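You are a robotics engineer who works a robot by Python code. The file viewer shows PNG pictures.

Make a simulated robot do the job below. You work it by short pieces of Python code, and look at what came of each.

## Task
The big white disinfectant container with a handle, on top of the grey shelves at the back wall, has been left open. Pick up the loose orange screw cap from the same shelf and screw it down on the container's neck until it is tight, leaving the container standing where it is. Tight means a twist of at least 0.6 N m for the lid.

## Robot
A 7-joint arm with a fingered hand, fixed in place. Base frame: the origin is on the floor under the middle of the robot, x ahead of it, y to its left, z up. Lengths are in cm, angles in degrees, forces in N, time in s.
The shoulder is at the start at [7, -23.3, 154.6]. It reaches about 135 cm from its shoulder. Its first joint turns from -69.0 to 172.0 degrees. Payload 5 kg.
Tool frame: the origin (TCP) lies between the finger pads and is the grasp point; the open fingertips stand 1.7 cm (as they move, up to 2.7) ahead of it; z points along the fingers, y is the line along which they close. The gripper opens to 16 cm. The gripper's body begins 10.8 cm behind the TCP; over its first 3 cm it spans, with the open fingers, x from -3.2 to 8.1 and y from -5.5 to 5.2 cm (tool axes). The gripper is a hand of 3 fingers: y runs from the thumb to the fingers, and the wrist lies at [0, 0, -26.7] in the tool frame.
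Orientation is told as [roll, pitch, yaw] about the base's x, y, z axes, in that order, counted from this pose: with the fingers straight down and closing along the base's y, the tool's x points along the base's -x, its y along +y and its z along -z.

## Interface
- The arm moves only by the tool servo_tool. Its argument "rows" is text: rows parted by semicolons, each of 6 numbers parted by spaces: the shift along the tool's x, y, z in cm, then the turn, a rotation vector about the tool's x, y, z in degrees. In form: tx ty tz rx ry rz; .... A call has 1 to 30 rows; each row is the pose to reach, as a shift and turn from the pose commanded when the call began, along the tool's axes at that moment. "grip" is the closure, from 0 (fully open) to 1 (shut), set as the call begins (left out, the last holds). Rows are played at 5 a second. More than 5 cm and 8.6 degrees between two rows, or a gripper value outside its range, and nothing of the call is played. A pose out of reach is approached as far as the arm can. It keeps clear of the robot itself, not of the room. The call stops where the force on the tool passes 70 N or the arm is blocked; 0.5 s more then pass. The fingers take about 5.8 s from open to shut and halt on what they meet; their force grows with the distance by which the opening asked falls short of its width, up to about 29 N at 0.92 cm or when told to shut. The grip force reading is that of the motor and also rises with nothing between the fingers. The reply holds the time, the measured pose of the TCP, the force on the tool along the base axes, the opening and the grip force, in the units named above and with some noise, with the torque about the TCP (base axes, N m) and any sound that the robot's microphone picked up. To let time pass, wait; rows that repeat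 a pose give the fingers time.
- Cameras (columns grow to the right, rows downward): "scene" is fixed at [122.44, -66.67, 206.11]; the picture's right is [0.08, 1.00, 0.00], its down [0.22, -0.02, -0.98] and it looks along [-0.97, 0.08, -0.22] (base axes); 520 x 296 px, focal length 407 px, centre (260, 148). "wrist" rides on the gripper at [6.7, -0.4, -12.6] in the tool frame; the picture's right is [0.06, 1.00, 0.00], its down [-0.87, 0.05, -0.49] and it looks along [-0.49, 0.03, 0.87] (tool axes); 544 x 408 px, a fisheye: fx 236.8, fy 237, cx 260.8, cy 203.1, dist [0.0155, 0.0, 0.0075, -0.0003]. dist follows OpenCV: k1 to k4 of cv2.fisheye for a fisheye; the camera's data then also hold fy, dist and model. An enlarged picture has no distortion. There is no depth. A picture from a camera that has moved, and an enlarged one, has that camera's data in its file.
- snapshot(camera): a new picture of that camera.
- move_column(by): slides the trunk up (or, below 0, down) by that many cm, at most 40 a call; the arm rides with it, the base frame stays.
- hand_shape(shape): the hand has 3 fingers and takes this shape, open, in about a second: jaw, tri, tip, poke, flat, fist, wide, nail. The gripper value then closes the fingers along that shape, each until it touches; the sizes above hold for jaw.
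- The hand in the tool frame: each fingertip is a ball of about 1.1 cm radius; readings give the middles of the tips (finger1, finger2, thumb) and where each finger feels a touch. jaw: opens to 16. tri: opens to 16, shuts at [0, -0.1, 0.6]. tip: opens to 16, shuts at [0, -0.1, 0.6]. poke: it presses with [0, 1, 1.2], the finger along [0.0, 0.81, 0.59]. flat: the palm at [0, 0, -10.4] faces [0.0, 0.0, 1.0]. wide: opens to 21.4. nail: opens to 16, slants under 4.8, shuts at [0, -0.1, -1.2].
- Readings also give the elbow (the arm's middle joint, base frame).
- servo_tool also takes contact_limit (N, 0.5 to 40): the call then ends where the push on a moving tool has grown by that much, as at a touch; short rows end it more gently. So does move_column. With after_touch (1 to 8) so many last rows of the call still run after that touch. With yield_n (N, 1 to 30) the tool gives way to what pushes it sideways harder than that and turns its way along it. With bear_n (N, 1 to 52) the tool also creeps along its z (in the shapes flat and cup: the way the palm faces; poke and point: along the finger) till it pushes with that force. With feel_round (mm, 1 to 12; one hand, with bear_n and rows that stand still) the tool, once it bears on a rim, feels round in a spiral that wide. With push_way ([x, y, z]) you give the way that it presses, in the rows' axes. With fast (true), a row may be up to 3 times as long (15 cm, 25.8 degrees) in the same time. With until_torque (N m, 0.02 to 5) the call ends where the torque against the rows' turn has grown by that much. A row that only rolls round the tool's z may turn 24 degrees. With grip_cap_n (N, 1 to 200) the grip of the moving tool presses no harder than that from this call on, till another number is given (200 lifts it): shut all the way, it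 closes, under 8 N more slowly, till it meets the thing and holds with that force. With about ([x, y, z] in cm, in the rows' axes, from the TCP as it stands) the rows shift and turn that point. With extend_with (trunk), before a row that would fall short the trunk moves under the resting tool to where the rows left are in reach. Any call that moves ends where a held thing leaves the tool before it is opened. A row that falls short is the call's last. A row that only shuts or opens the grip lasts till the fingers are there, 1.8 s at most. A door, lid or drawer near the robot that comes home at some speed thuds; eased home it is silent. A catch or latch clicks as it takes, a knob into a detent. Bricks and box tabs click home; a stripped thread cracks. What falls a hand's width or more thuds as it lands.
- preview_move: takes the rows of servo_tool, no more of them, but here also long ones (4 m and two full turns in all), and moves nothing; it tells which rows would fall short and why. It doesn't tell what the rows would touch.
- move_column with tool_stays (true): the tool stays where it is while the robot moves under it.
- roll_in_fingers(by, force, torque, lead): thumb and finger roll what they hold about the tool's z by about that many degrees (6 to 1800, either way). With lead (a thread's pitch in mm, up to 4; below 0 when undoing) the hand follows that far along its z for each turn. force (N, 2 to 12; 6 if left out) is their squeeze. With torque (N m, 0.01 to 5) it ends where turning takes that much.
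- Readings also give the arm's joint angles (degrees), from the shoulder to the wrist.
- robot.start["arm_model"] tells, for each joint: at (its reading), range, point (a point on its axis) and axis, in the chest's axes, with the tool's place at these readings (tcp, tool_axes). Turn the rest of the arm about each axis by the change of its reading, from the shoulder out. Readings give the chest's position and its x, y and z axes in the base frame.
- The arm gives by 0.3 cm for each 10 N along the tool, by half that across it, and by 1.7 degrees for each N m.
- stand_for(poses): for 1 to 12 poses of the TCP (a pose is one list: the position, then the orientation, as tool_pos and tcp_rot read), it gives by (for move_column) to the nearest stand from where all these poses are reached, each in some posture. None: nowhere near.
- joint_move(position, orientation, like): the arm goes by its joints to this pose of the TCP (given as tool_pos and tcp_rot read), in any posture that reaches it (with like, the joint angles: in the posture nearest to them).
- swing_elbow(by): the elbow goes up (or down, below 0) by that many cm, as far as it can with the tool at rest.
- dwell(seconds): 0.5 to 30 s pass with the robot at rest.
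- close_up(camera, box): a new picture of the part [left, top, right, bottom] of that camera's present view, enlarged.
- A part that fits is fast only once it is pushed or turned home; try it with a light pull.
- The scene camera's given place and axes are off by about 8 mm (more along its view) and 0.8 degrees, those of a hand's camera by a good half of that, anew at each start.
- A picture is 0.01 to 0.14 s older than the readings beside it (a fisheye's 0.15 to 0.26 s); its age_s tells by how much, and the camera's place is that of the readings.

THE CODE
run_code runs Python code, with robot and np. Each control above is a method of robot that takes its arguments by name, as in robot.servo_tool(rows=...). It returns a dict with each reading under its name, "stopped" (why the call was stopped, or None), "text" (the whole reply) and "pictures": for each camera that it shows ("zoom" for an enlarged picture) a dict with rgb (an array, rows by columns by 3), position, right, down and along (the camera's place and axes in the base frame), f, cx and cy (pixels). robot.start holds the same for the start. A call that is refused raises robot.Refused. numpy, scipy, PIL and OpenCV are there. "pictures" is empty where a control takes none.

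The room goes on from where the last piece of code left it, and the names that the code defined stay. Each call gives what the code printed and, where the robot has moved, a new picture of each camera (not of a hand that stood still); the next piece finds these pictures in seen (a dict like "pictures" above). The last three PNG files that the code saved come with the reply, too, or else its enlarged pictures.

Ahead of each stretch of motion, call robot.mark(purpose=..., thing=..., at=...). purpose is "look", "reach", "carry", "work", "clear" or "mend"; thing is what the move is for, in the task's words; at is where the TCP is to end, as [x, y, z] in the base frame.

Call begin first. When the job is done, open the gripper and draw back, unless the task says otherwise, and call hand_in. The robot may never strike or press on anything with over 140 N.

Request:
begin()

```text
The code runs in /workdir/runs/start0.
clock: 0.0
tool_pos: [59.11, -36.76, 201.92]
tcp_rot: [0.0, 0.1, 0.0]
contact_force: [0.4, 0.0, -0.9]
wrist_torque: [-0.02, -0.01, 0.01]
gripper_width: 16.01
gripper_force: 0.1
shape: jaw
fingertips: [[1.54, 9.01, 0.66], [-1.52, 8.92, 0.73], [-0.04, -9.24, 0.49]]
joint angles: [169.5, -13.7, 146.7, 69.6, -43.7, 115.2, 17.4]
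elbow: [20.4, -12.05, 208.11]
trunk travel left (down, up): [-93.6, 0.4]
chest position: [0.41, -0.4, 154.59]
chest axes: [[1.0, 0.0, -0.0028], [0.0, 1.0, 0.0023], [0.0028, -0.0023, 1.0]]
at 0 s; pictures: scene, wrist
```

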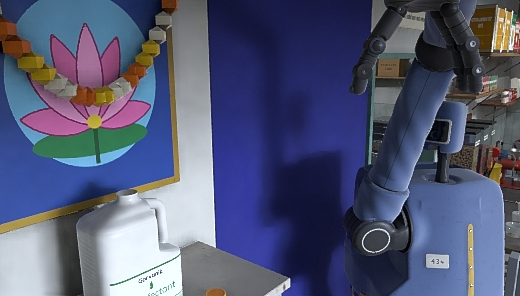

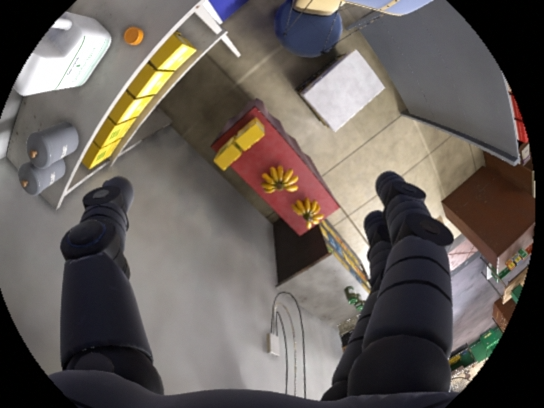

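```python
from PIL import Image
import cv2
S=robot.start
print({k:v for k,v in S.items() if k not in ('pictures',)})
for n,p in S['pictures'].items():
    print(n,{k:v for k,v in p.items() if k!='rgb'})
z1=robot.close_up(camera='scene',box=[60,170,280,296])
print({k:v for k,v in z1['pictures']['zoom'].items() if k!='rgb'}, z1['pictures']['zoom']['rgb'].shape)
z2=robot.close_up(camera='wrist',box=[10,0,170,120])
print({k:v for k,v in z2['pictures']['zoom'].items() if k!='rgb'}, z2['pictures']['zoom']['rgb'].shape)
```

```text
{'stopped': None, 'text': 'clock: 0.0\ntool_pos: [59.11, -36.76, 201.92]\ntcp_rot: [0.0, 0.1, 0.0]\ncontact_force: [0.4, 0.0, -0.9]\nwrist_torque: [-0.02, -0.01, 0.01]\ngripper_width: 16.01\ngripper_force: 0.1\nshape: jaw\nfingertips: [[1.54, 9.01, 0.66], [-1.52, 8.92, 0.73], [-0.04, -9.24, 0.49]]\njoint angles: [169.5, -13.7, 146.7, 69.6, -43.7, 115.2, 17.4]\nelbow: [20.4, -12.05, 208.11]\ntrunk travel left (down, up): [-93.6, 0.4]\nchest position: [0.41, -0.4, 154.59]\nchest axes: [[1.0, 0.0, -0.0028], [0.0, 1.0, 0.0023], [0.0028, -0.0023, 1.0]]', 'clock': 0.0, 'tool_pos': [59.11, -36.76, 201.92], 'tcp_rot': [0.0, 0.1, 0.0], 'contact_force': [0.4, 0.0, -0.9], 'wrist_torque': [-0.02, -0.01, 0.01], 'gripper_width': 16.01, 'gripper_force': 0.1, 'shape': 'jaw', 'fingertips': [[1.54, 9.01, 0.66], [-1.52, 8.92, 0.73], [-0.04, -9.24, 0.49]], 'joint angles': [169.5, -13.7, 146.7, 69.6, -43.7, 115.2, 17.4], 'elbow': [20.4, -12.05, 208.11], 'trunk travel left (down, up)': [-93.6, 0.4], 'chest position': [0.41, -0.4, 154.59], 'chest axes': [[1.0, 0.0, -0.0028], [0.0, 1.0, 0.0023], [0.0028, -0.0023, 1.0]], 'arm_model': {'at': [169.5, -13.69, 146.69, 69.59, -43.68, 115.21, 17.39], 'range': [[-66.0, 170.0], [-23.0, 147.0], [-147.0, 147.0], [2.0, 144.0], [-84.0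, 84.0], [-115.0, 115.0], [-172.0, 172.0]], 'point': [[6.56, -14.16, 0.11], [6.56, -22.96, 0.13], [9.5, -18.93, 16.22], [19.54, -11.56, 53.7], [55.23, -27.69, 70.4], [57.76, -35.81, 74.46], [57.78, -35.84, 68.96]], 'axis': [[0.0, -1.0, 0.0023], [0.9838, -0.0004, -0.1794], [0.1743, 0.2388, 0.9553], [0.5049, 0.8113, -0.2949], [-0.1315, 0.41, 0.9026], [0.9543, 0.2988, 0.0033], [0.0047, -0.0039, -1.0]], 'slides': [False, False, False, False, False, False, False], 'tcp': [57.88, -35.92, 47.79], 'tool_axes': [[-1.0, 0.0, -0.0047], [0.0, 1.0, -0.0039], [0.0047, -0.0039, -1.0]]}}
scene {'position': array([122.44, -66.67, 206.11]), 'right': array([0.0784, 0.9969, 0.    ]), 'down': array([ 0.2198, -0.0173, -0.9754]), 'along': array([-0.9724,  0.0765, -0.2205]), 'f': 406.6, 'cx': 260.0, 'cy': 148.0, 'age_s': 0.069}
wrist {'position': array([ 52.3 , -37.22, 214.29]), 'right': array([-6.150e-02,  9.981e-01,  1.000e-04]), 'down': array([0.8699, 0.0536, 0.4903]), 'along': array([ 0.4894,  0.0302, -0.8716]), 'f': 236.8, 'cx': 260.8, 'cy': 203.1, 'fy': 237.0, 'dist': array([ 0.0155,  0.    ,  0.0075, -0.0003]), 'model': 'fisheye', 'age_s': 0.202}
{'position': array([122.44, -66.67, 206.11]), 'right': array([0.0784, 0.9969, 0.    ]), 'down': array([ 0.2198, -0.0173, -0.9754]), 'along': array([-0.9724,  0.0765, -0.2205]), 'f': 955.2, 'cx': 471.4, 'cy': -51.7, 'age_s': 0.069} (296, 520, 3)
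{'position': array([ 52.3 , -37.22, 214.29]), 'right': array([-6.150e-02,  9.981e-01,  1.000e-04]), 'down': array([0.8699, 0.0536, 0.4903]), 'along': array([ 0.4894,  0.0302, -0.8716]), 'f': 309.0, 'cx': 662.6, 'cy': 662.6, 'age_s': 0.202} (544, 544, 3)
at 0 s; pictures: 002_zoom.png, 003_zoom.png
```

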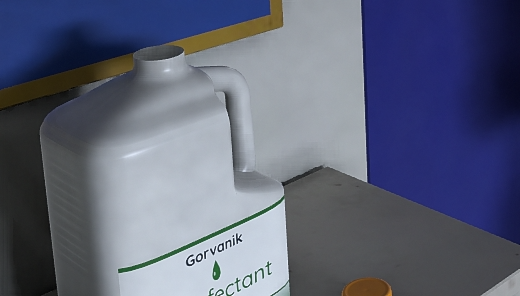

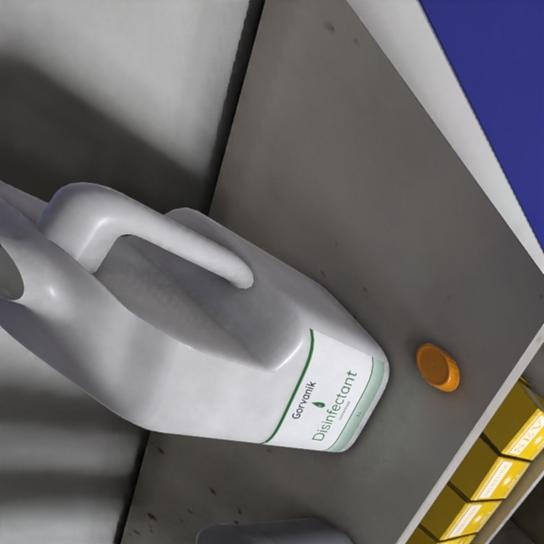

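```python
from scipy.spatial.transform import Rotation as Rot
def ray(p,u,v):
    if p.get('model')=='fisheye':
        K=np.array([[p['f'],0,p['cx']],[0,p['fy'],p['cy']],[0,0,1]])
        x=(u-p['cx'])/p['f'];y=(v-p['cy'])/p['fy'];rd=np.hypot(x,y);th=rd
        k=p['dist']
        for _ in range(30):
            f=th*(1+k[0]*th**2+k[1]*th**4+k[2]*th**6+k[3]*th**8)-rd
            df=1+3*k[0]*th**2+5*k[1]*th**4+7*k[2]*th**6+9*k[3]*th**8
            th-=f/df
        d=np.sin(th)*(x/rd*p['right']+y/rd*p['down'])+np.cos(th)*p['along']
    else:
        d=(u-p['cx'])/p['f']*p['right']+(v-p['cy'])/p['f']*p['down']+p['along']
    return np.array(p['position']),d/np.linalg.norm(d)
def proj(p,X):
    d=np.array(X)-p['position'];x,y,z=d@p['right'],d@p['down'],d@p['along']
    if p.get('model')=='fisheye':
        r=np.hypot(x,y);th=np.arctan2(r,z);k=p['dist']
        td=th*(1+k[0]*th**2+k[1]*th**4+k[2]*th**6+k[3]*th**8)
        return np.array([p['cx']+p['f']*td*x/r,p['cy']+p['fy']*td*y/r]).T
    return np.array([p['cx']+p['f']*x/z,p['cy']+p['f']*y/z]).T
def tri(*rays):
    A=np.zeros((3,3));b=np.zeros(3)
    for o,d in rays:
        M=np.eye(3)-np.outer(d,d);A+=M;b+=M@o
    X=np.linalg.solve(A,b)
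    return X,[round(float(np.linalg.norm(np.cross(X-o,d))),2) for o,d in rays]
def atz(r,z):
    o,d=r;return o+d*(z-o[2])/d[2]
def zoom(cam,box,name=None,scale=1):
    p=robot.close_up(camera=cam,box=box)['pictures']['zoom']
    if name:
        im=Image.fromarray(p['rgb']); im.resize((int(im.width*scale),int(im.height*scale)),Image.LANCZOS).save(name)
    return p
S0=S['pictures']
zn=zoom('scene',[90,178,177,228],'a.png',2)
zc=zoom('scene',[175,247,262,296],'b.png',2)
wc=zoom('wrist',[110,15,158,57],'c.png',1)
for p in (zn,zc,wc): print({k:v for k,v in p.items() if k!='rgb'},p['rgb'].shape)
```

```text
{'position': array([122.44, -66.67, 206.11]), 'right': array([0.0784, 0.9969, 0.    ]), 'down': array([ 0.2198, -0.0173, -0.9754]), 'along': array([-0.9724,  0.0765, -0.2205]), 'f': 2407.2, 'cx': 1008.9, 'cy': -177.6, 'age_s': 0.069} (296, 520, 3)
{'position': array([122.44, -66.67, 206.11]), 'right': array([0.0784, 0.9969, 0.    ]), 'down': array([ 0.2198, -0.0173, -0.9754]), 'along': array([-0.9724,  0.0765, -0.2205]), 'f': 2430.4, 'cx': 508.0, 'cy': -588.6, 'age_s': 0.069} (296, 520, 3)
{'position': array([ 52.3 , -37.22, 214.29]), 'right': array([-6.150e-02,  9.981e-01,  1.000e-04]), 'down': array([0.8699, 0.0536, 0.4903]), 'along': array([ 0.4894,  0.0302, -0.8716]), 'f': 1220.0, 'cx': 1185.6, 'cy': 1466.7, 'age_s': 0.202} (544, 544, 3)
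at 0 s; pictures: a.png, b.png, c.png
```

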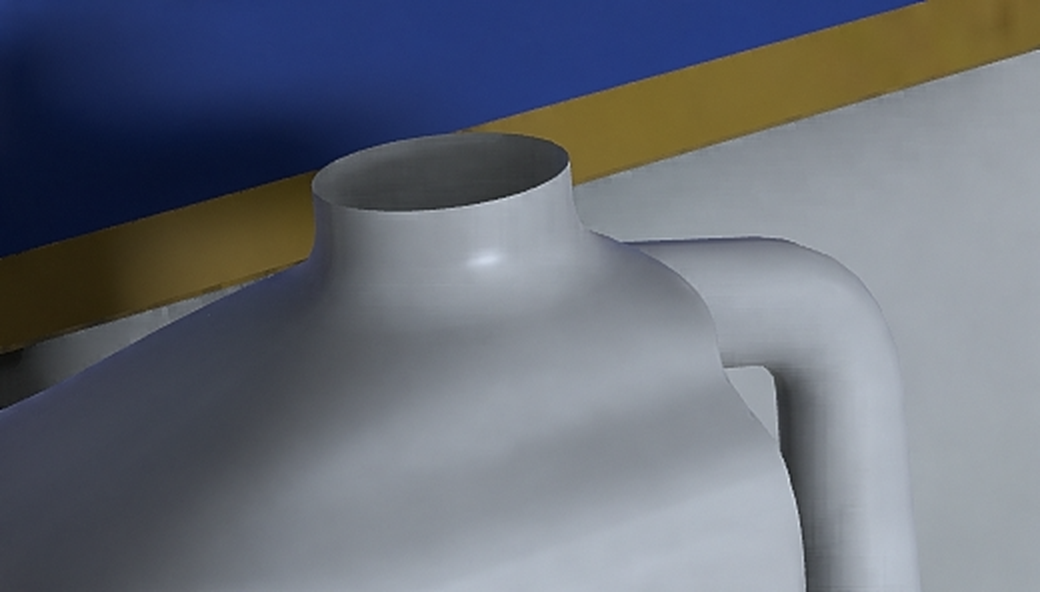

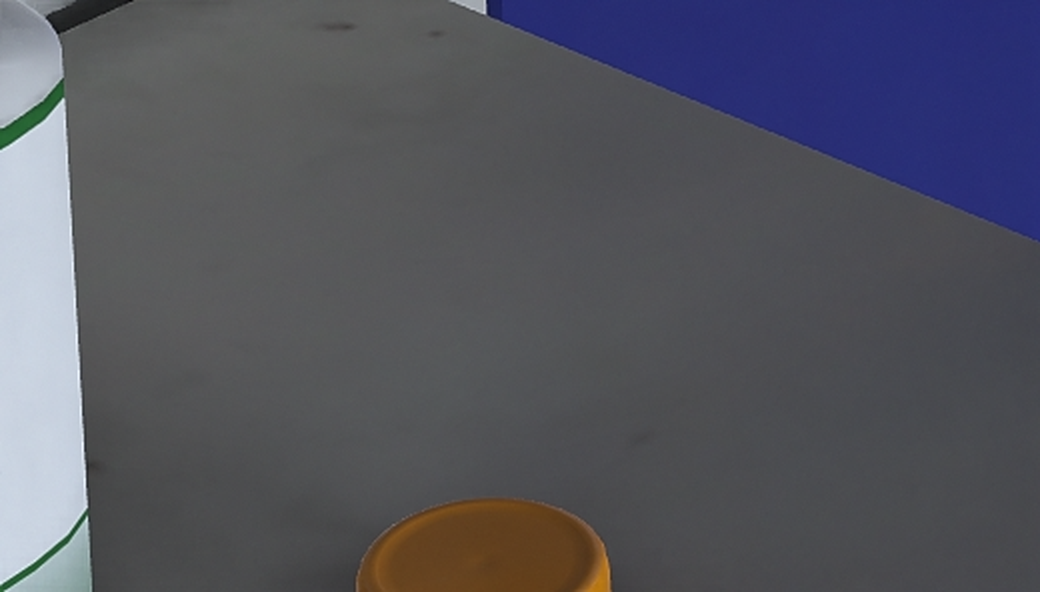

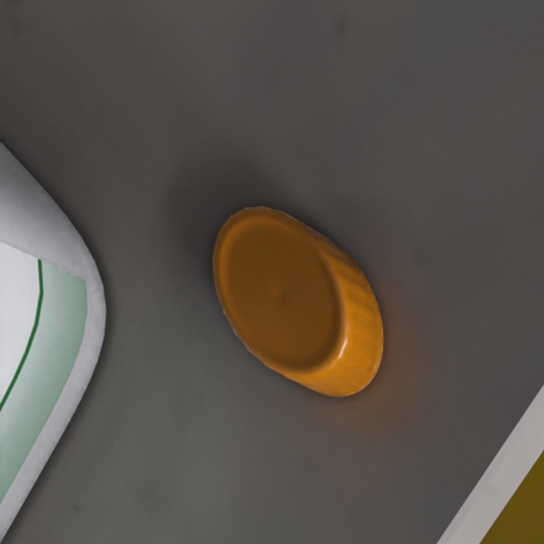

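```python
cap,e=tri(ray(zc,483/2,560/2),ray(wc,283,294));print('cap top',cap,e)
wn=zoom('wrist',[40,5,88,45],'c.png',1.5)
print({k:v for k,v in wn.items() if k!='rgb'},wn['rgb'].shape)
Z1=z1['pictures']['zoom'];Z2=z2['pictures']['zoom']
print('spot',tri(ray(zc,338/2,26/2),ray(Z2,329,27)))
print('spot2',tri(ray(zc,435/2,34/2),ray(Z2,356,41)))
print('drop',tri(ray(Z1,216.5,271),ray(Z2,320,404)))
print('cap dia',253/2/2430.4*np.dot(cap-zc['position'],zc['along']))
Image.fromarray(S0['wrist']['rgb']).resize((1088,816),Image.LANCZOS).save('a.png')
Image.fromarray(S0['scene']['rgb']).resize((1040,592),Image.LANCZOS).save('b.png')
```

```text
cap top [ 38.99323097 -70.73978887 153.90069768] [0.59, 0.59]
{'position': array([ 52.3 , -37.22, 214.29]), 'right': array([-6.150e-02,  9.981e-01,  1.000e-04]), 'down': array([0.8699, 0.0536, 0.4903]), 'along': array([ 0.4894,  0.0302, -0.8716]), 'f': 468.0, 'cx': 1003.4, 'cy': 1003.4, 'age_s': 0.202} (544, 544, 3)
spot (array([ 11.53600292, -75.13724335, 151.46803982]), [0.68, 0.68])
spot2 (array([ 12.079574  , -72.71316789, 151.37266763]), [0.61, 0.61])
drop (array([ 45.3532263 , -83.47341106, 160.47991167]), [0.63, 0.63])
cap dia 4.806440499742795
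at 0 s; pictures: c.png, a.png, b.png
```

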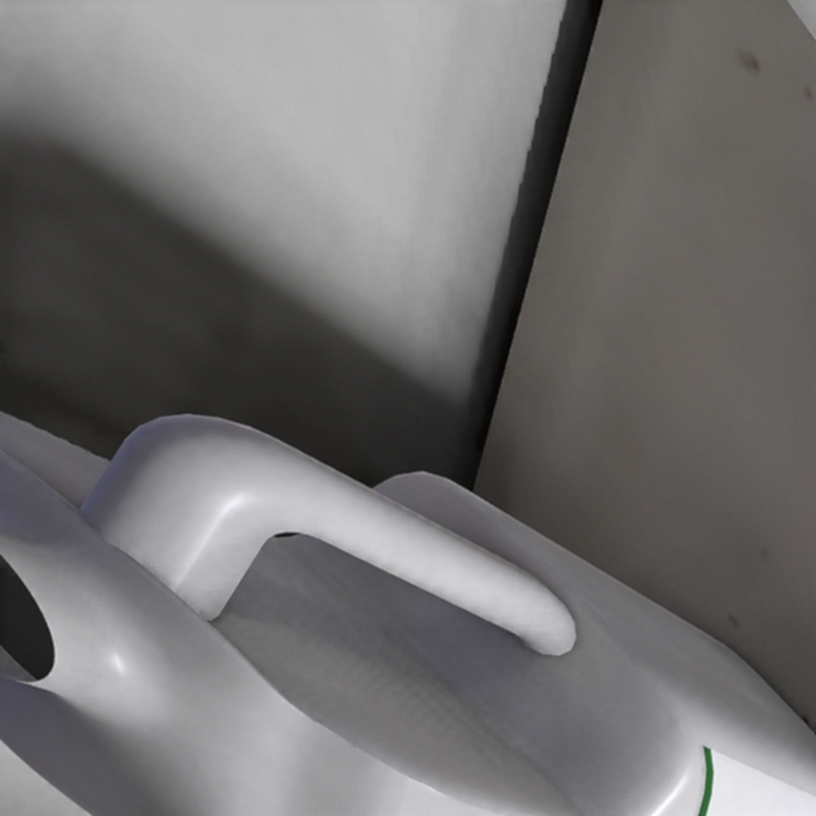

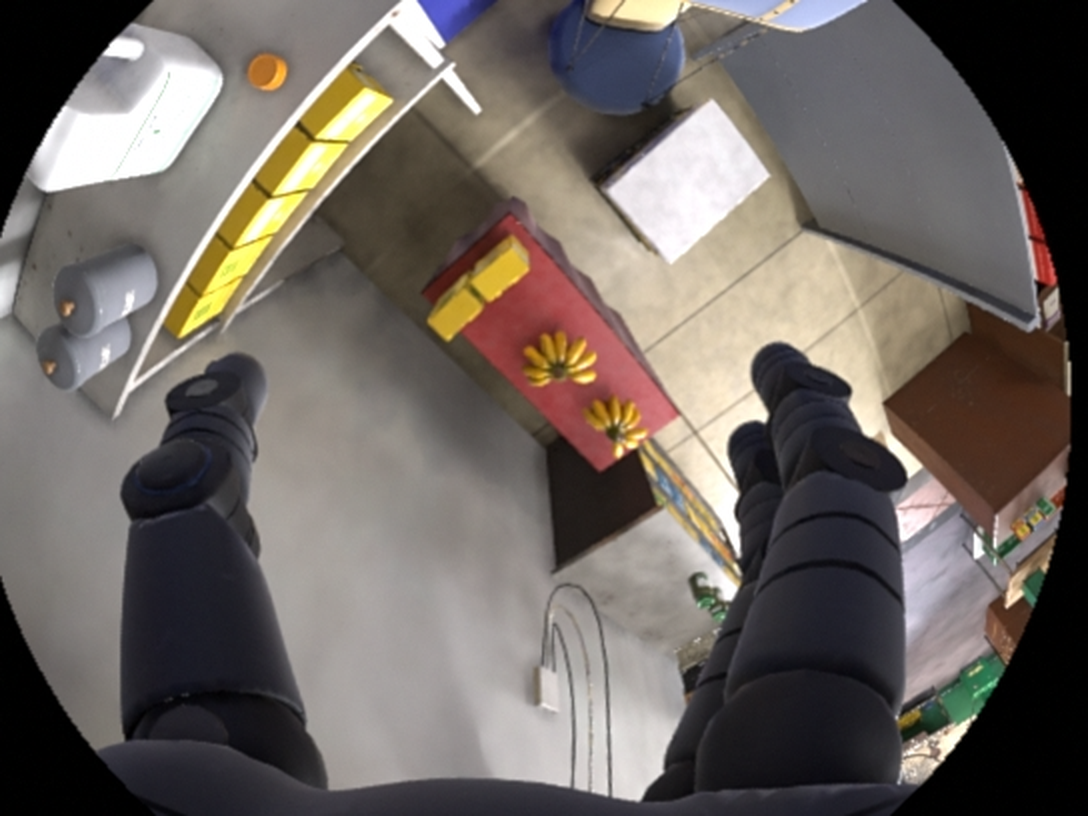

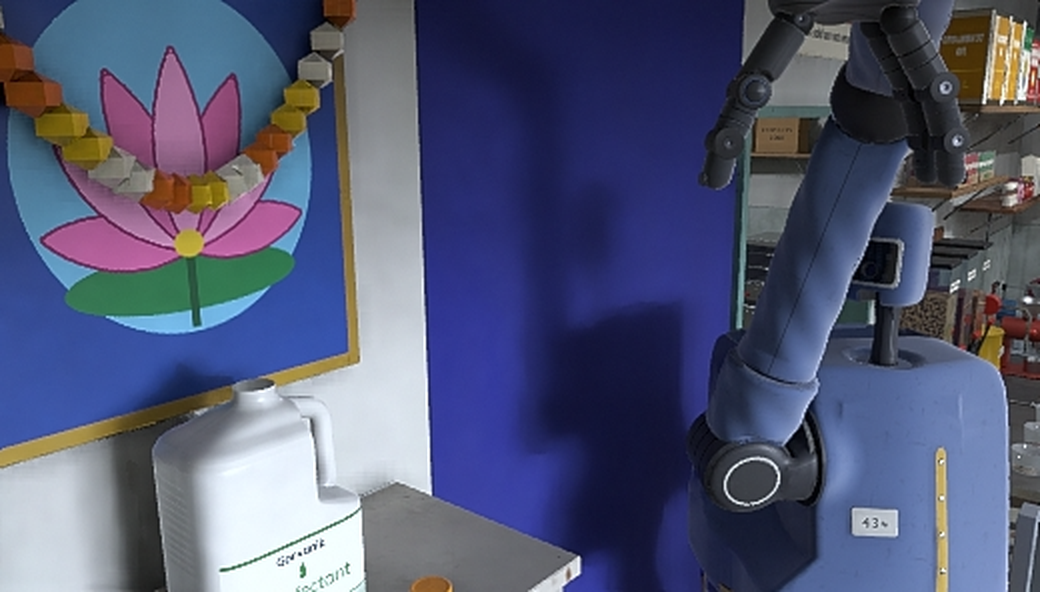

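```python
def Rtool(rot):
    return Rot.from_euler('xyz',rot,degrees=True).as_matrix()@np.diag([-1,1,-1.])
def rot_of(R):
    return Rot.from_matrix(R@np.diag([-1,1,-1.])).as_euler('xyz',degrees=True)
R=Rtool(S['tcp_rot'])
zf=zoom('scene',[335,20,495,110])
im=cv2.resize(zf['rgb'],None,fx=2,fy=2,interpolation=cv2.INTER_CUBIC)
im=(255*(im/255)**0.6).astype(np.uint8)
for t in S['fingertips']:
    X=np.array(S['tool_pos'])+R@t
    uv=proj(zf,X)*2; r=1.1*zf['f']/np.dot(X-zf['position'],zf['along'])*2
    print(X,uv)
    cv2.circle(im,tuple(int(round(a)) for a in uv),int(r),(255,0,0),1)
Image.fromarray(im).save('a.png')
wn=zoom('wrist',[15,15,75,70],'c.png',1.5)
print({k:v for k,v in wn.items() if k!='rgb'},wn['rgb'].shape)
for nm,uv in dict(backcorner=(398/2,483/2),front=(580/2,556/2)).items(): print(nm,atz(ray(S0['scene'],*uv),151.5))
for nm,uv in dict(back1=(265,0),back2=(122,544),front1=(544,325),front2=(397,544),side=(347,0),side2=(544,272),cbase1=(389,370),cbase2=(345,451)).items(): print(nm,atz(ray(Z2,*uv),151.5))
for nm,uv in dict(far=(115/2,418/2),farback=(15/2,318/2)).items(): print(nm,atz(ray(S0['wrist'],*uv),151.5))
```

```text
[ 57.56885043 -27.75       201.26268881] [839.80561795 433.83896606]
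[ 60.6287236  -27.84       201.18734821] [907.34773596 446.06470464]
[ 59.14914473 -46.         201.42993093] [156.86166598 435.83803603]
{'position': array([ 52.3 , -37.22, 214.29]), 'right': array([-6.150e-02,  9.981e-01,  1.000e-04]), 'down': array([0.8699, 0.0536, 0.4903]), 'along': array([ 0.4894,  0.0302, -0.8716]), 'f': 407.2, 'cx': 873.0, 'cy': 873.0, 'age_s': 0.202} (544, 544, 3)
backcorner [  7.81545941 -76.12827969 151.5       ]
front [ 30.49246586 -51.84471128 151.5       ]
back1 [  9.95808554 -81.91923336 151.5       ]
back2 [  67.8861843  -140.09055018  151.5       ]
front1 [ 32.78417877 -55.57758764 151.5       ]
front2 [ 64.64494612 -87.47502386 151.5       ]
side [  9.42462569 -73.27166983 151.5       ]
side2 [ 27.60290244 -54.92951069 151.5       ]
cbase1 [ 39.14590516 -79.7222825  151.5       ]
cbase2 [ 50.05940001 -90.90593936 151.5       ]
far [  95.41506544 -117.7455413   151.5       ]
farback [  72.76390386 -143.53001227  151.5       ]
at 0 s; pictures: a.png, c.png
```

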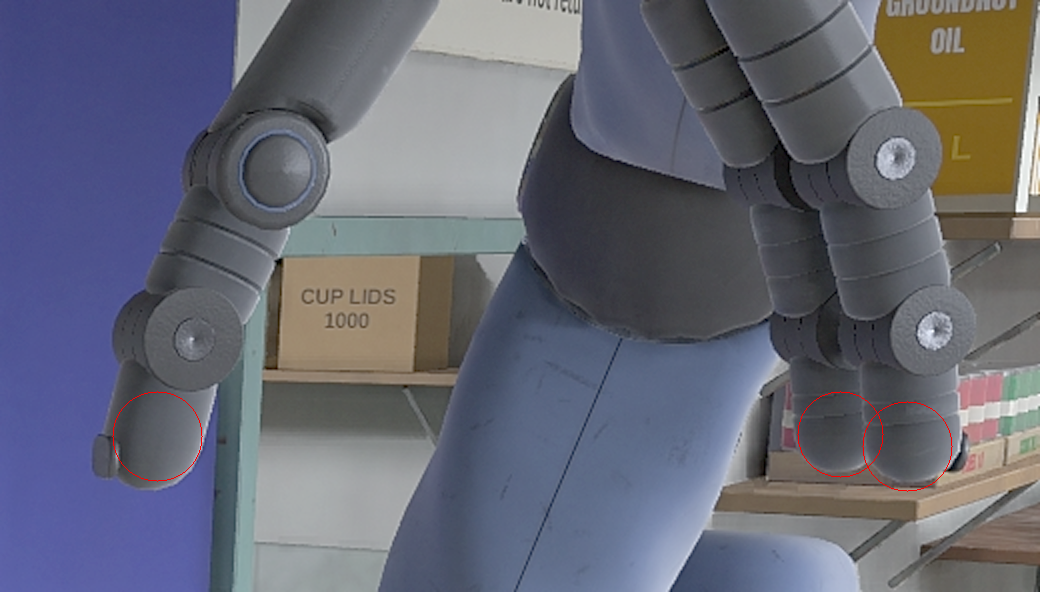

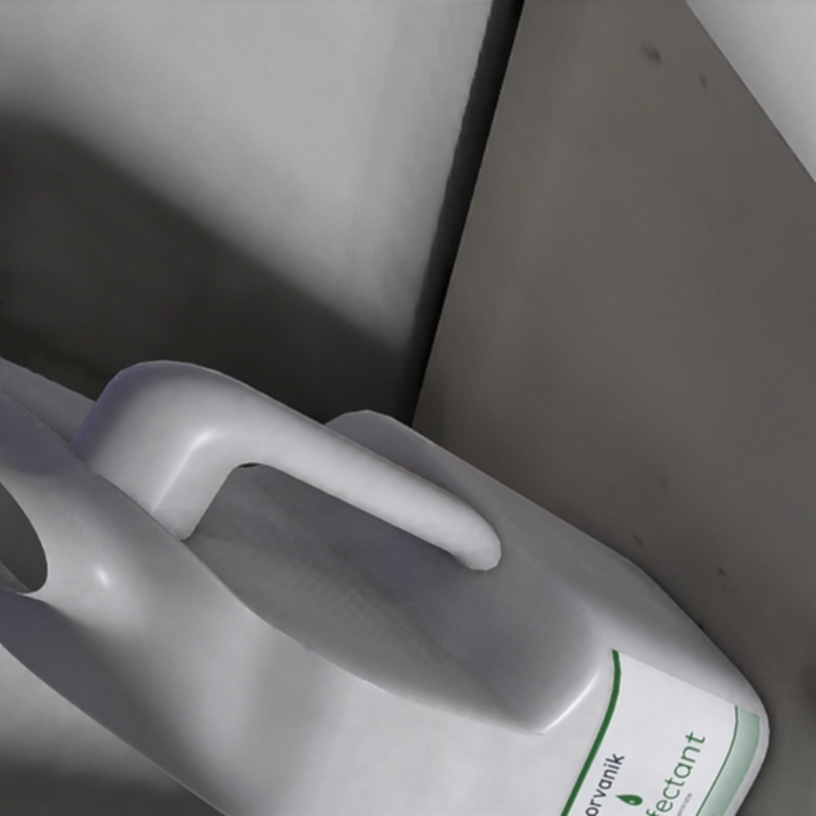

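```python
from scipy.optimize import least_squares
ps=np.array([(312,187),(330,163),(380,143),(440,133),(500,132),(550,142),(570,158),(550,182),(500,199),(440,209),(380,211),(330,202)])/2
pw=np.array([(0,482),(20,507),(38,540),(47,570),(42,588),(28,593)])/1.5
def res(q):
    c=q[:3];out=[]
    for p,P in ((zn,ps),(wn,pw)):
        for uv in P:
            X=atz(ray(p,*uv),c[2]); out.append(np.linalg.norm(X-c)-q[3])
    return out
r=least_squares(res,[41,-88,180,2.2]);print(r.x,np.round(r.fun,2))
neck=r.x[:3]
# garland / picture on the wall plane
def onplane(rr,s):
    o,d=rr;t=(s-o[0]-o[1])/(d[0]+d[1]);return o+t*d
for uv in [(95,98),(10,30),(165,20),(178,180),(0,230)]: print(uv,onplane(ray(S0['scene'],*uv),-70))
for yaw in range(-180,180,30):
    print(yaw,robot.stand_for(poses=[[39,-70.7,153.5,0,0,yaw]]).get('text'),'|',robot.stand_for(poses=[[neck[0],neck[1],neck[2]+2,0,0,yaw]]).get('text'))
```

```text
[ 42.51429595 -87.05105342 179.25947167   1.95956808] [ 0.4   0.41  0.4   0.29  0.13 -0.06 -0.12 -0.14 -0.13 -0.01  0.17  0.32
  0.96  0.37 -0.49 -1.23 -0.98 -0.3 ]
(95, 98) [ 26.87331018 -96.87331018 196.79152397]
(10, 30) [  38.03455119 -108.03455119  210.98041423]
(165, 20) [ 12.3511175  -82.3511175  215.10079994]
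(178, 180) [ 11.10767021 -81.10767021 172.02325697]
(0, 230) [  42.6889243  -112.6889243   172.09561668]
-180 by: 0.0 | by: 0.0
-150 by: 0.0 | by: 0.0
-120 by: 0.0 | by: 0.0
-90 by: 0.0 | by: 0.0
-60 by: 0.0 | by: 0.0
-30 by: 0.0 | by: 0.0
0 by: 0.0 | by: 0.0
30 by: 0.0 | by: 0.0
60 by: 0.0 | by: 0.0
90 by: 0.0 | by: 0.0
120 by: 0.0 | by: 0.0
150 by: 0.0 | by: 0.0
at 0 s; pictures: scene, wrist
```

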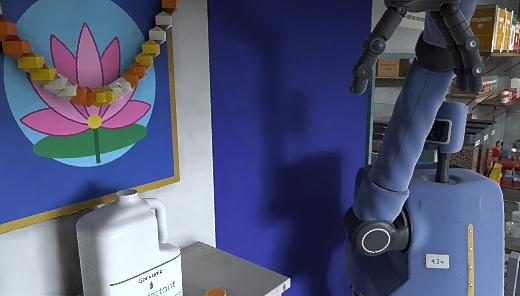

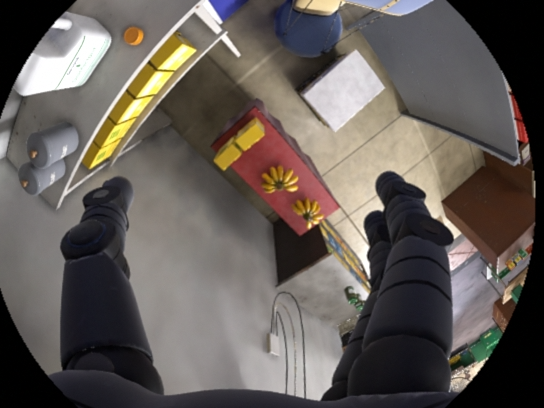

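```python
AM=S['arm_model']
def fk(q,st=S):
    Rm=np.eye(3);t=np.zeros(3);pts=[]
    for i in range(7):
        a=np.array(AM['axis'][i]);a/=np.linalg.norm(a);p=np.array(AM['point'][i])
        pts.append(Rm@p+t)
        Ri=Rot.from_rotvec(a*np.radians(q[i]-AM['at'][i])).as_matrix()
        t=t+Rm@(p-Ri@p);Rm=Rm@Ri
    C=np.array(st['chest axes']).T;c=np.array(st['chest position'])
    return c+C@(Rm@AM['tcp']+t),C@Rm@np.array(AM['tool_axes']).T,[c+C@p for p in pts]
lo,hi=np.array(AM['range']).T
def ik(P,rot,q0):
    Rt=Rtool(rot)
    def f(q):
        p,Rm,_=fk(q);return np.r_[p-P,np.degrees(Rot.from_matrix(Rm@Rt.T).as_rotvec()),0.005*(q-q0)[:6]]
    r=least_squares(f,np.clip(q0,lo+.01,hi-.01),bounds=(lo,hi));return r.x,np.abs(r.fun[:6]).max()
np.set_printoptions(precision=2,suppress=True,linewidth=150)
q=np.array(S['joint angles']);print(fk(q)[0])
for P,y in [([50,-52,195],-30),([41,-67,186],-60),([39,-70.7,165],-60),([39,-70.7,154],-60),([39,-70.7,185],0),([39,-88,183],60),([39,-88,181],120),([39,-88,181],140)]:
    q,e=ik(np.array(P),[0,0,y],q);print(P,y,q,round(e,2),fk(q)[2][3])
def rows_to(P0,R0,poses):
    out=[]
    for P,Rm in poses:
        out.append(np.r_[R0.T@(np.array(P)-P0),np.degrees(Rot.from_matrix(R0.T@Rm).as_rotvec())])
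    return out
def txt(rows): return '; '.join(' '.join('%.3f'%v for v in r) for r in rows)
def ease(n):
    s=np.arange(1,n+1)/n;return 0.5*s+0.5*(3*s**2-2*s**3)
def bez(pts,s):
    pts=[np.array(p,float) for p in pts]
    while len(pts)>1: pts=[(1-s)*a+s*b for a,b in zip(pts,pts[1:])]
    return pts[0]
cmdP=np.array(S['tool_pos']);cmdR=Rtool(S['tcp_rot'])
poses=[(bez([cmdP,[44,-62,199],[40.5,-67.5,183]],s),Rtool([0,0,-60*s])) for s in ease(14)]
print(robot.preview_move(rows=txt(rows_to(cmdP,cmdR,poses)))['text'])
```

```text
[ 58.43 -36.42 202.13]
[50, -52, 195] -30 [170.    -9.26 136.57  80.25 -57.75 106.09  20.79] 0.0 [ 19.36 -16.89 209.17]
[41, -67, 186] -60 [170.     3.16 131.87  81.3  -84.    95.3   17.96] 0.99 [ 19.16 -29.27 209.28]
[39, -70.7, 165] -60 [170.     0.38 114.49 109.83  20.84  64.16 103.73] 0.01 [ 18.25 -27.17 209.66]
[39, -70.7, 154] -60 [165.47   3.7  115.07 117.01  18.97  51.88 100.7 ] 0.0 [ 22.52 -30.4  208.29]
[39, -70.7, 185] 0 [170.     4.55 105.81  83.44  84.    81.61  99.92] 0.41 [ 17.65 -31.44 209.32]
[39, -88, 183] 60 [170.    20.03 108.27  67.98  68.58  86.89  25.77] 1.25 [ 17.08 -45.96 205.2 ]
[39, -88, 181] 120 [170.    20.93 108.27  67.99  69.94  86.77 -33.03] 0.25 [ 17.02 -46.76 204.84]
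[39, -88, 181] 140 [170.    20.94 108.27  67.98  69.99  86.77 -52.97] 0.25 [ 17.02 -46.77 204.84]
would fall short: row 12, 13, 14 (row 12: joint 1, 5 at its end (1 is at the shoulder); short by 2.3 cm and 4.0 degrees; another posture of the arm reaches the last pose; with extend_with the robot looks for a place from which the rows are in reach)
fingertips at the last pose, as now bent (base frame): [[47.3, -61.6, 182.3], [48.8, -64.2, 182.3], [32.3, -72.0, 182.5]]
at 0 s; pictures: scene, wrist
```

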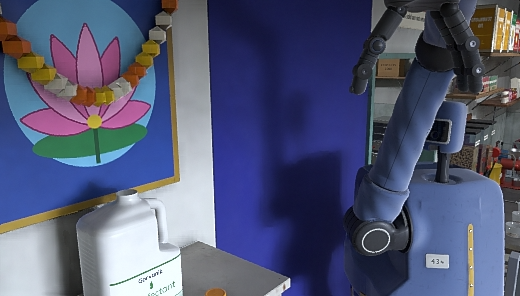

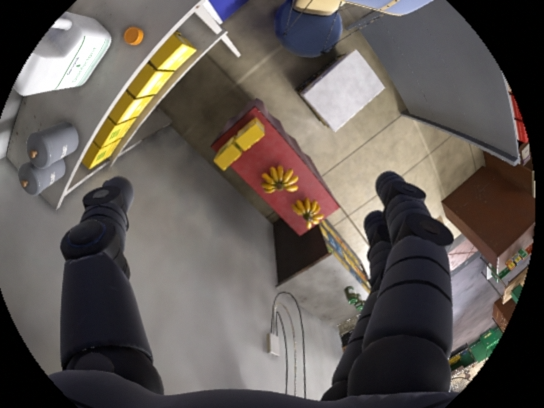

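```python
rng=np.random.default_rng(0)
def ik0(P,rot,q0,w=1e-4):
    Rt=Rtool(rot)
    def f(q):
        p,Rm,_=fk(q);return np.r_[p-P,np.degrees(Rot.from_matrix(Rm@Rt.T).as_rotvec()),w*(q-q0)[:6]]
    r=least_squares(f,np.clip(q0,lo+.01,hi-.01),bounds=(lo,hi),max_nfev=60);return r.x,np.abs(r.fun[:6]).max()
for P in ([39.5,-88,180],[39.5,-88,186],[39,-70.7,154],[39,-70.7,183]):
    sols=[]
    for k in range(50):
        q0=rng.uniform(lo,hi);q0[6]=0
        q,e=ik0(np.array(P),[0,0,0],q0)
        if e<0.05: sols.append(q)
    print(P,len(sols))
    sols.sort(key=lambda q:(q[5]>0,q[0]))
    for q in sols: print('  ',np.round(q),np.round(fk(q)[2][3]))
```

```text
[39.5, -88, 180] 19
   [166.  22. 129.  64. -84.  88. -48.] [ 22. -47. 203.]
   [166.  22. 129.  64. -84.  88. -48.] [ 22. -47. 203.]
   [167.  21. 130.  66. -77.  86. -40.] [ 20. -47. 204.]
   [169.  22. 108.  67.  75.  86.  92.] [ 18. -48. 204.]
   [169.  22. 108.  67.  75.  86.  92.] [ 18. -48. 204.]
   [169.  22. 108.  67.  74.  86.  91.] [ 18. -47. 204.]
   [169.  22. 108.  67.  76.  86.  92.] [ 18. -48. 204.]
   [169.  22. 108.  67.  76.  86.  93.] [ 18. -48. 204.]
   [169.  22. 108.  67.  73.  86.  90.] [ 18. -47. 204.]
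   [169.  22. 108.  67.  76.  86.  93.] [ 18. -48. 204.]
   [169.  22. 108.  67.  73.  86.  90.] [ 18. -47. 204.]
   [169.  21. 108.  68.  72.  86.  89.] [ 18. -47. 205.]
   [169.  22. 108.  66.  78.  86.  94.] [ 18. -48. 204.]
   [169.  21. 108.  68.  71.  86.  88.] [ 18. -47. 205.]
   [169.  21. 108.  69.  68.  86.  85.] [ 18. -47. 205.]
   [169.  20. 108.  70.  64.  85.  81.] [ 18. -46. 205.]
   [169.  20. 108.  70.  63.  85.  80.] [ 18. -46. 205.]
   [170.  20. 108.  70.  61.  85.  78.] [ 18. -46. 205.]
   [170.  19. 109.  72.  56.  85.  73.] [ 17. -45. 206.]
[39.5, -88, 186] 19
   [  2. 147. -47.  58.  73. 114. 110.] [  8. -56. 200.]
   [  2. 147. -47.  58.  73. 114. 110.] [  8. -56. 200.]
   [  2. 147. -47.  58.  73. 114. 110.] [  8. -56. 200.]
   [  2. 147. -46.  58.  73. 115. 111.] [  8. -57. 200.]
   [  2. 147. -46.  58.  73. 115. 111.] [  8. -57. 200.]
   [  2. 147. -46.  58.  73. 115. 111.] [  8. -57. 200.]
   [152.  18. 104.  58. -73. 114. -57.] [ 33. -44. 200.]
   [168.  16. 121.  67. -38.  94.  -9.] [ 20. -42. 206.]
   [168.  16. 121.  68. -34.  93.  -5.] [ 19. -42. 206.]
   [170.  16. 120.  69. -26.  93.   3.] [ 18. -42. 207.]
   [170.  16. 120.  69. -26.  93.   3.] [ 18. -42. 207.]
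   [170.  16. 120.  69. -24.  93.   5.] [ 18. -42. 207.]
   [170.  16. 120.  69. -22.  93.   6.] [ 18. -42. 207.]
   [170.  16. 120.  69. -22.  93.   6.] [ 18. -42. 207.]
   [170.  16. 120.  69. -22.  93.   6.] [ 18. -42. 207.]
   [170.  16. 120.  69. -22.  93.   6.] [ 18. -42. 207.]
   [170.  16. 120.  69. -22.  93.   6.] [ 18. -42. 207.]
   [170.  16. 120.  69. -22.  93.   6.] [ 18. -42. 207.]
   [170.  16. 120.  69. -22.  93.   6.] [ 18. -42. 207.]
[39, -70.7, 154] 29
   [ 16. 147. -30. 115. -58.  46.  15.] [ -2. -56. 200.]
   [ 16. 147. -30. 115. -58.  46.  15.] [ -2. -56. 200.]
   [ 16. 147. -30. 115. -58.  46.  15.] [ -2. -56. 200.]
   [ 16. 146. -29. 115. -60.  46.  15.] [ -3. -56. 199.]
   [ 17. 145. -28. 115. -61.  45.  14.] [ -3. -57. 199.]
   [ 17. 145. -28. 115. -62.  45.  14.] [ -3. -57. 199.]
   [ 19. 141. -25. 114. -69.  43.  12.] [ -4. -60. 196.]
   [ 22. 136. -22. 114. -76.  41.  11.] [ -4. -63. 193.]
   [ 24. 132. -19. 113. -83.  39.  10.] [ -5. -66. 190.]
   [ 24. 131. -19. 113. -84.  38.  10.] [ -5. -66. 189.]
   [ 24. 131. -19. 113. -84.  38.  10.] [ -5. -66. 189.]
   [ 24. 131. -19. 113. -84.  38.  10.] [ -5. -66. 189.]
   [ 24. 131. -19. 113. -84.  38.  10.] [ -5. -66. 189.]
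   [ 24. 131. -19. 113. -84.  38.  10.] [ -5. -66. 189.]
   [ 24. 131. -19. 113. -84.  38.  10.] [ -5. -66. 189.]
   [ 24. 131. -19. 113. -84.  38.  10.] [ -5. -66. 189.]
   [127.   2.  77. 113.  84.  38.  59.] [ 51. -29. 189.]
   [127.   2.  77. 113.  84.  38.  59.] [ 51. -29. 189.]
   [127.   2.  77. 113.  84.  39.  59.] [ 51. -29. 189.]
   [130.   1.  79. 113.  80.  40.  58.] [ 49. -28. 191.]
   [130.   1.  80. 114.  79.  40.  58.] [ 49. -28. 191.]
   [132.   1.  81. 114.  77.  41.  57.] [ 48. -28. 193.]
   [134.   0.  84. 114.  73.  42.  57.] [ 47. -27. 194.]
   [139.  -0.  88. 115.  66.  44.  55.] [ 44. -27. 197.]
   [142.  -1.  91. 115.  62.  45.  54.] [ 42. -27. 199.]
   [146.  -1.  95. 115.  54.  47.  52.] [ 38. -27. 201.]
   [164.   3. 113. 117.  22.  52.  42.] [ 24. -30. 208.]
   [170.   6. 120. 117.   9.  52.  37.] [ 18. -32. 209.]
   [170.   6. 120. 117.   9.  52.  37.] [ 18. -32. 209.]
[39, -70.7, 183] 12
   [167.   3. 102.  85.  84.  78.  96.] [ 20. -30. 209.]
   [167.   3. 102.  85.  84.  78.  96.] [ 20. -30. 209.]
   [167.   3. 102.  85.  84.  78.  96.] [ 20. -30. 209.]
   [167.   3. 102.  85.  84.  78.  96.] [ 20. -30. 209.]
   [167.   3. 102.  85.  84.  78.  96.] [ 20. -30. 209.]
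   [167.   3. 102.  85.  84.  78.  96.] [ 20. -30. 209.]
   [167.   3. 102.  85.  84.  78.  96.] [ 20. -30. 209.]
   [168.   3. 103.  86.  82.  79.  95.] [ 20. -30. 209.]
   [169.   3. 104.  87.  77.  80.  92.] [ 19. -30. 209.]
   [169.   3. 104.  87.  77.  80.  91.] [ 19. -30. 209.]
   [169.   3. 105.  87.  77.  80.  91.] [ 19. -30. 209.]
   [170.   3. 106.  88.  72.  81.  88.] [ 18. -30. 210.]
at 0 s; pictures: none, as the robot has not moved
```

```python
a=zoom('wrist',[255,0,400,80],'a.png',1.6)
b=zoom('scene',[300,100,520,296],'b.png',2)
for P in ([39.5,-88],[39,-70.7]):
  for z in (188,191,194,197,200,203):
    q,e=ik0(np.r_[P,z],[0,0,0],np.array([168,5,125,70,-20,105,10.]),1e-3)
    print(P,z,np.round(q),round(e,2),np.round(fk(q)[2][3]))
```

```text
[39.5, -88] 188 [169.  16. 119.  67. -21.  95.   7.] 0.0 [ 18. -42. 207.]
[39.5, -88] 191 [168.  16. 118.  62. -20.  99.   7.] 0.0 [ 19. -42. 206.]
[39.5, -88] 194 [168.  17. 117.  58. -18. 103.   8.] 0.0 [ 20. -43. 206.]
[39.5, -88] 197 [167.  18. 116.  52. -16. 107.   9.] 0.0 [ 21. -44. 205.]
[39.5, -88] 200 [166.  19. 115.  46. -14. 111.  11.] 0.0 [ 21. -45. 205.]
[39.5, -88] 203 [168.  22. 119.  40.  -0. 115.  27.] 0.15 [ 19. -47. 204.]
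[39, -70.7] 188 [170.   4. 128.  80. -79.  96. -41.] 0.0 [ 19. -30. 209.]
[39, -70.7] 191 [170.   2. 124.  79. -61.  98. -26.] 0.0 [ 19. -28. 209.]
[39, -70.7] 194 [170.   1. 121.  77. -48. 101. -16.] 0.0 [ 19. -27. 210.]
[39, -70.7] 197 [170.   0. 119.  74. -38. 104.  -8.] 0.0 [ 19. -27. 210.]
[39, -70.7] 200 [170.   1. 118.  70. -30. 107.  -1.] 0.0 [ 18. -27. 210.]
[39, -70.7] 203 [170.   2. 117.  66. -24. 110.   4.] 0.0 [ 18. -28. 210.]
at 0 s; pictures: a.png, b.png
```

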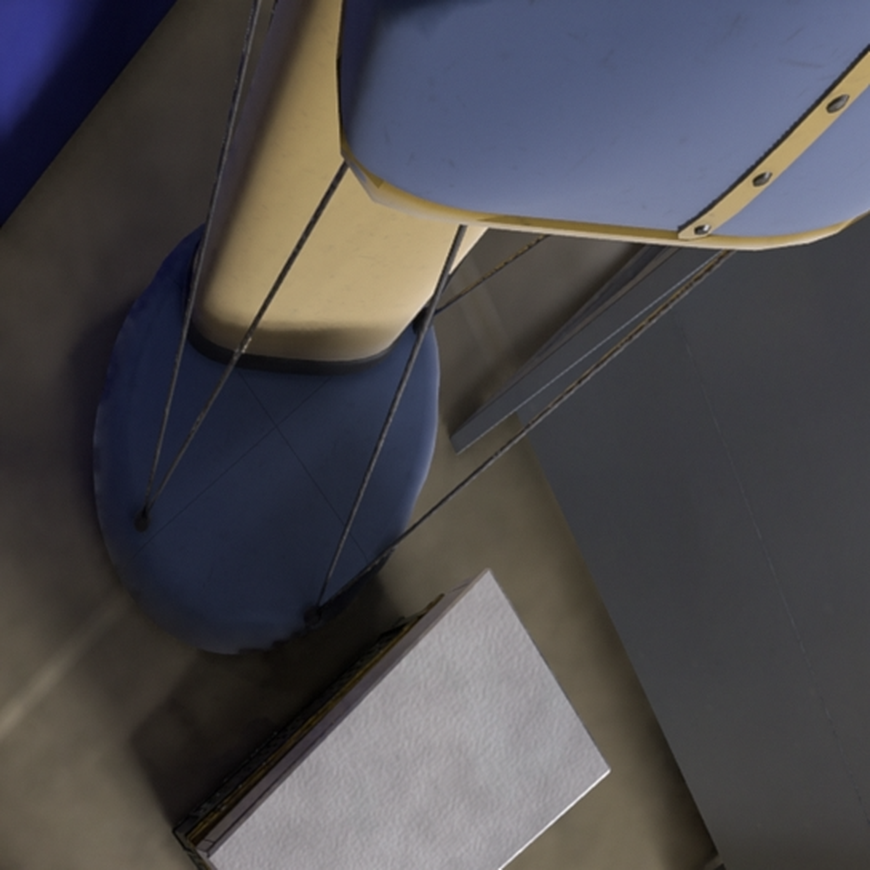

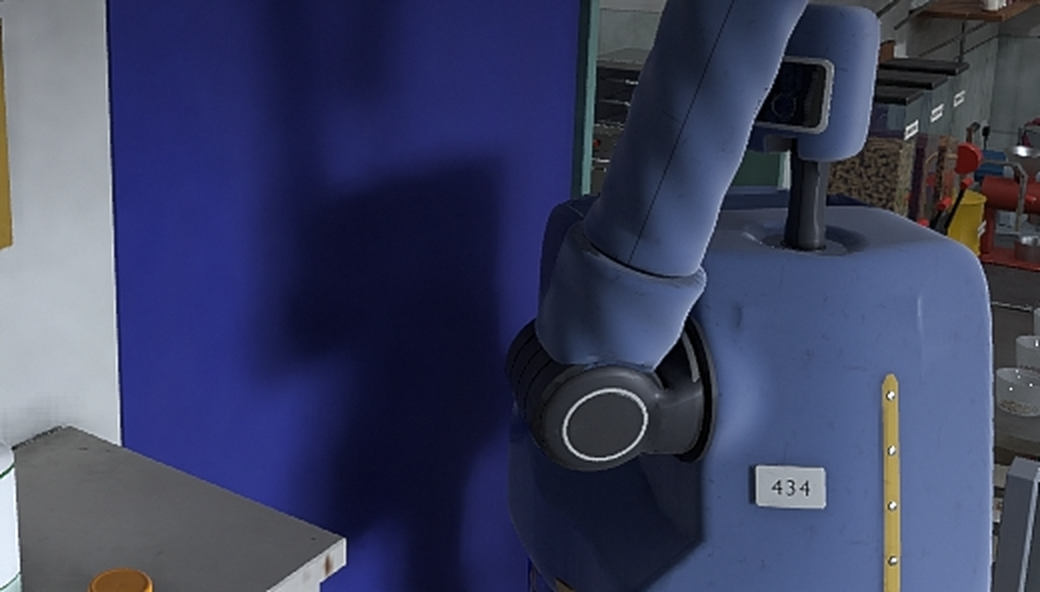

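```python
def show(r):
    print(r['text'])
tgt=np.array([39.2,-70.0,200.0])
poses=[(cmdP+(tgt-cmdP)*s,Rtool([0,0,-75*s])) for s in ease(13)]
rows=txt(rows_to(cmdP,cmdR,poses))
pv=robot.preview_move(rows=rows);print(pv['text'])
if 'would fall short' not in pv['text'] or 'would fall short: no' in pv['text']:
    robot.mark(purpose='reach',thing='orange screw cap',at=list(tgt))
    r=robot.servo_tool(rows=rows,grip=0.5);show(r)
```

```text
every row is in reach
fingertips at the last pose, as now bent (base frame): [[47.2, -66.1, 199.3], [48.0, -69.0, 199.3], [30.0, -72.3, 199.5]]
clock: 3.1
tool_pos: [39.11, -69.89, 200.01]
tcp_rot: [0.0, 0.0, -74.9]
contact_force: [0.1, 0.0, -0.2]
wrist_torque: [-0.03, 0.0, 0.02]
gripper_width: 7.88
gripper_force: 0.1
shape: jaw
fingertips: [[1.47, 5.04, 0.69], [-1.49, 5.0, 0.63], [0.0, -5.24, 0.5]]
joint angles: [161.1, -1.6, 106.0, 68.6, -49.1, 115.2, 45.7]
elbow: [26.19, -25.21, 207.52]
joints allow a turn about the tool's z of: [120.0, -240.0]
trunk travel left (down, up): [-93.6, 0.4]
chest position: [0.34, -0.6, 154.64]
chest axes: [[1.0, 0.0, -0.0025], [0.0, 1.0, 0.0043], [0.0025, -0.0043, 1.0]]
at 3 s; pictures: scene, wrist
```

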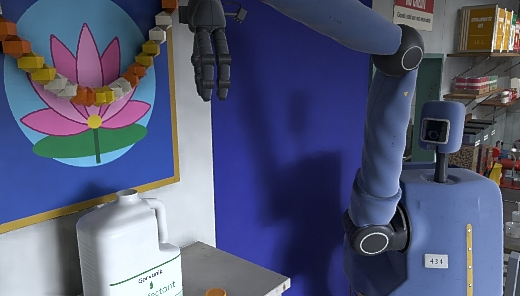

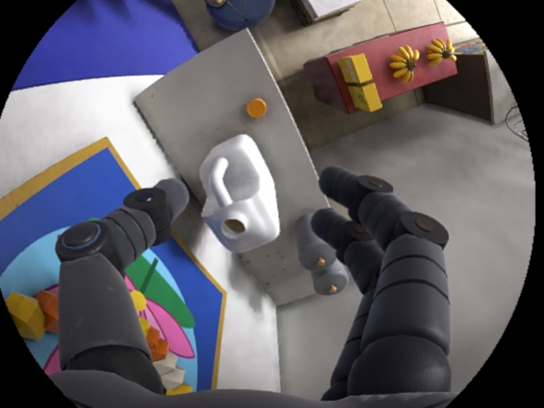

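```python
r1=r;W1=seen['wrist'];cmdP=tgt.copy();cmdR=Rtool([0,0,-75])
n1=zoom('wrist',[200,193,268,261],'a.png',1.5)
c1=zoom('wrist',[223,74,291,142],'b.png',1.5)
o1=zoom('wrist',[160,90,330,260],'c.png',1.5)
for p in (n1,c1,o1): print({k:v for k,v in p.items() if k!='rgb'},p['rgb'].shape)
```

```text
{'position': array([ 36.84, -63.58, 212.46]), 'right': array([0.95, 0.32, 0.  ]), 'down': array([ 0.28, -0.82,  0.49]), 'along': array([ 0.16, -0.47, -0.87]), 'f': 1823.5, 'cx': 487.7, 'cy': 79.2, 'age_s': 0.181} (544, 544, 3)
{'position': array([ 36.84, -63.58, 212.46]), 'right': array([0.95, 0.32, 0.  ]), 'down': array([ 0.28, -0.82,  0.49]), 'along': array([ 0.16, -0.47, -0.87]), 'f': 1579.1, 'cx': 300.8, 'cy': 959.6, 'age_s': 0.181} (544, 544, 3)
{'position': array([ 36.84, -63.58, 212.46]), 'right': array([0.95, 0.32, 0.  ]), 'down': array([ 0.28, -0.82,  0.49]), 'along': array([ 0.16, -0.47, -0.87]), 'f': 667.2, 'cx': 327.1, 'cy': 368.5, 'age_s': 0.181} (544, 544, 3)
at 3 s; pictures: a.png, b.png, c.png
```

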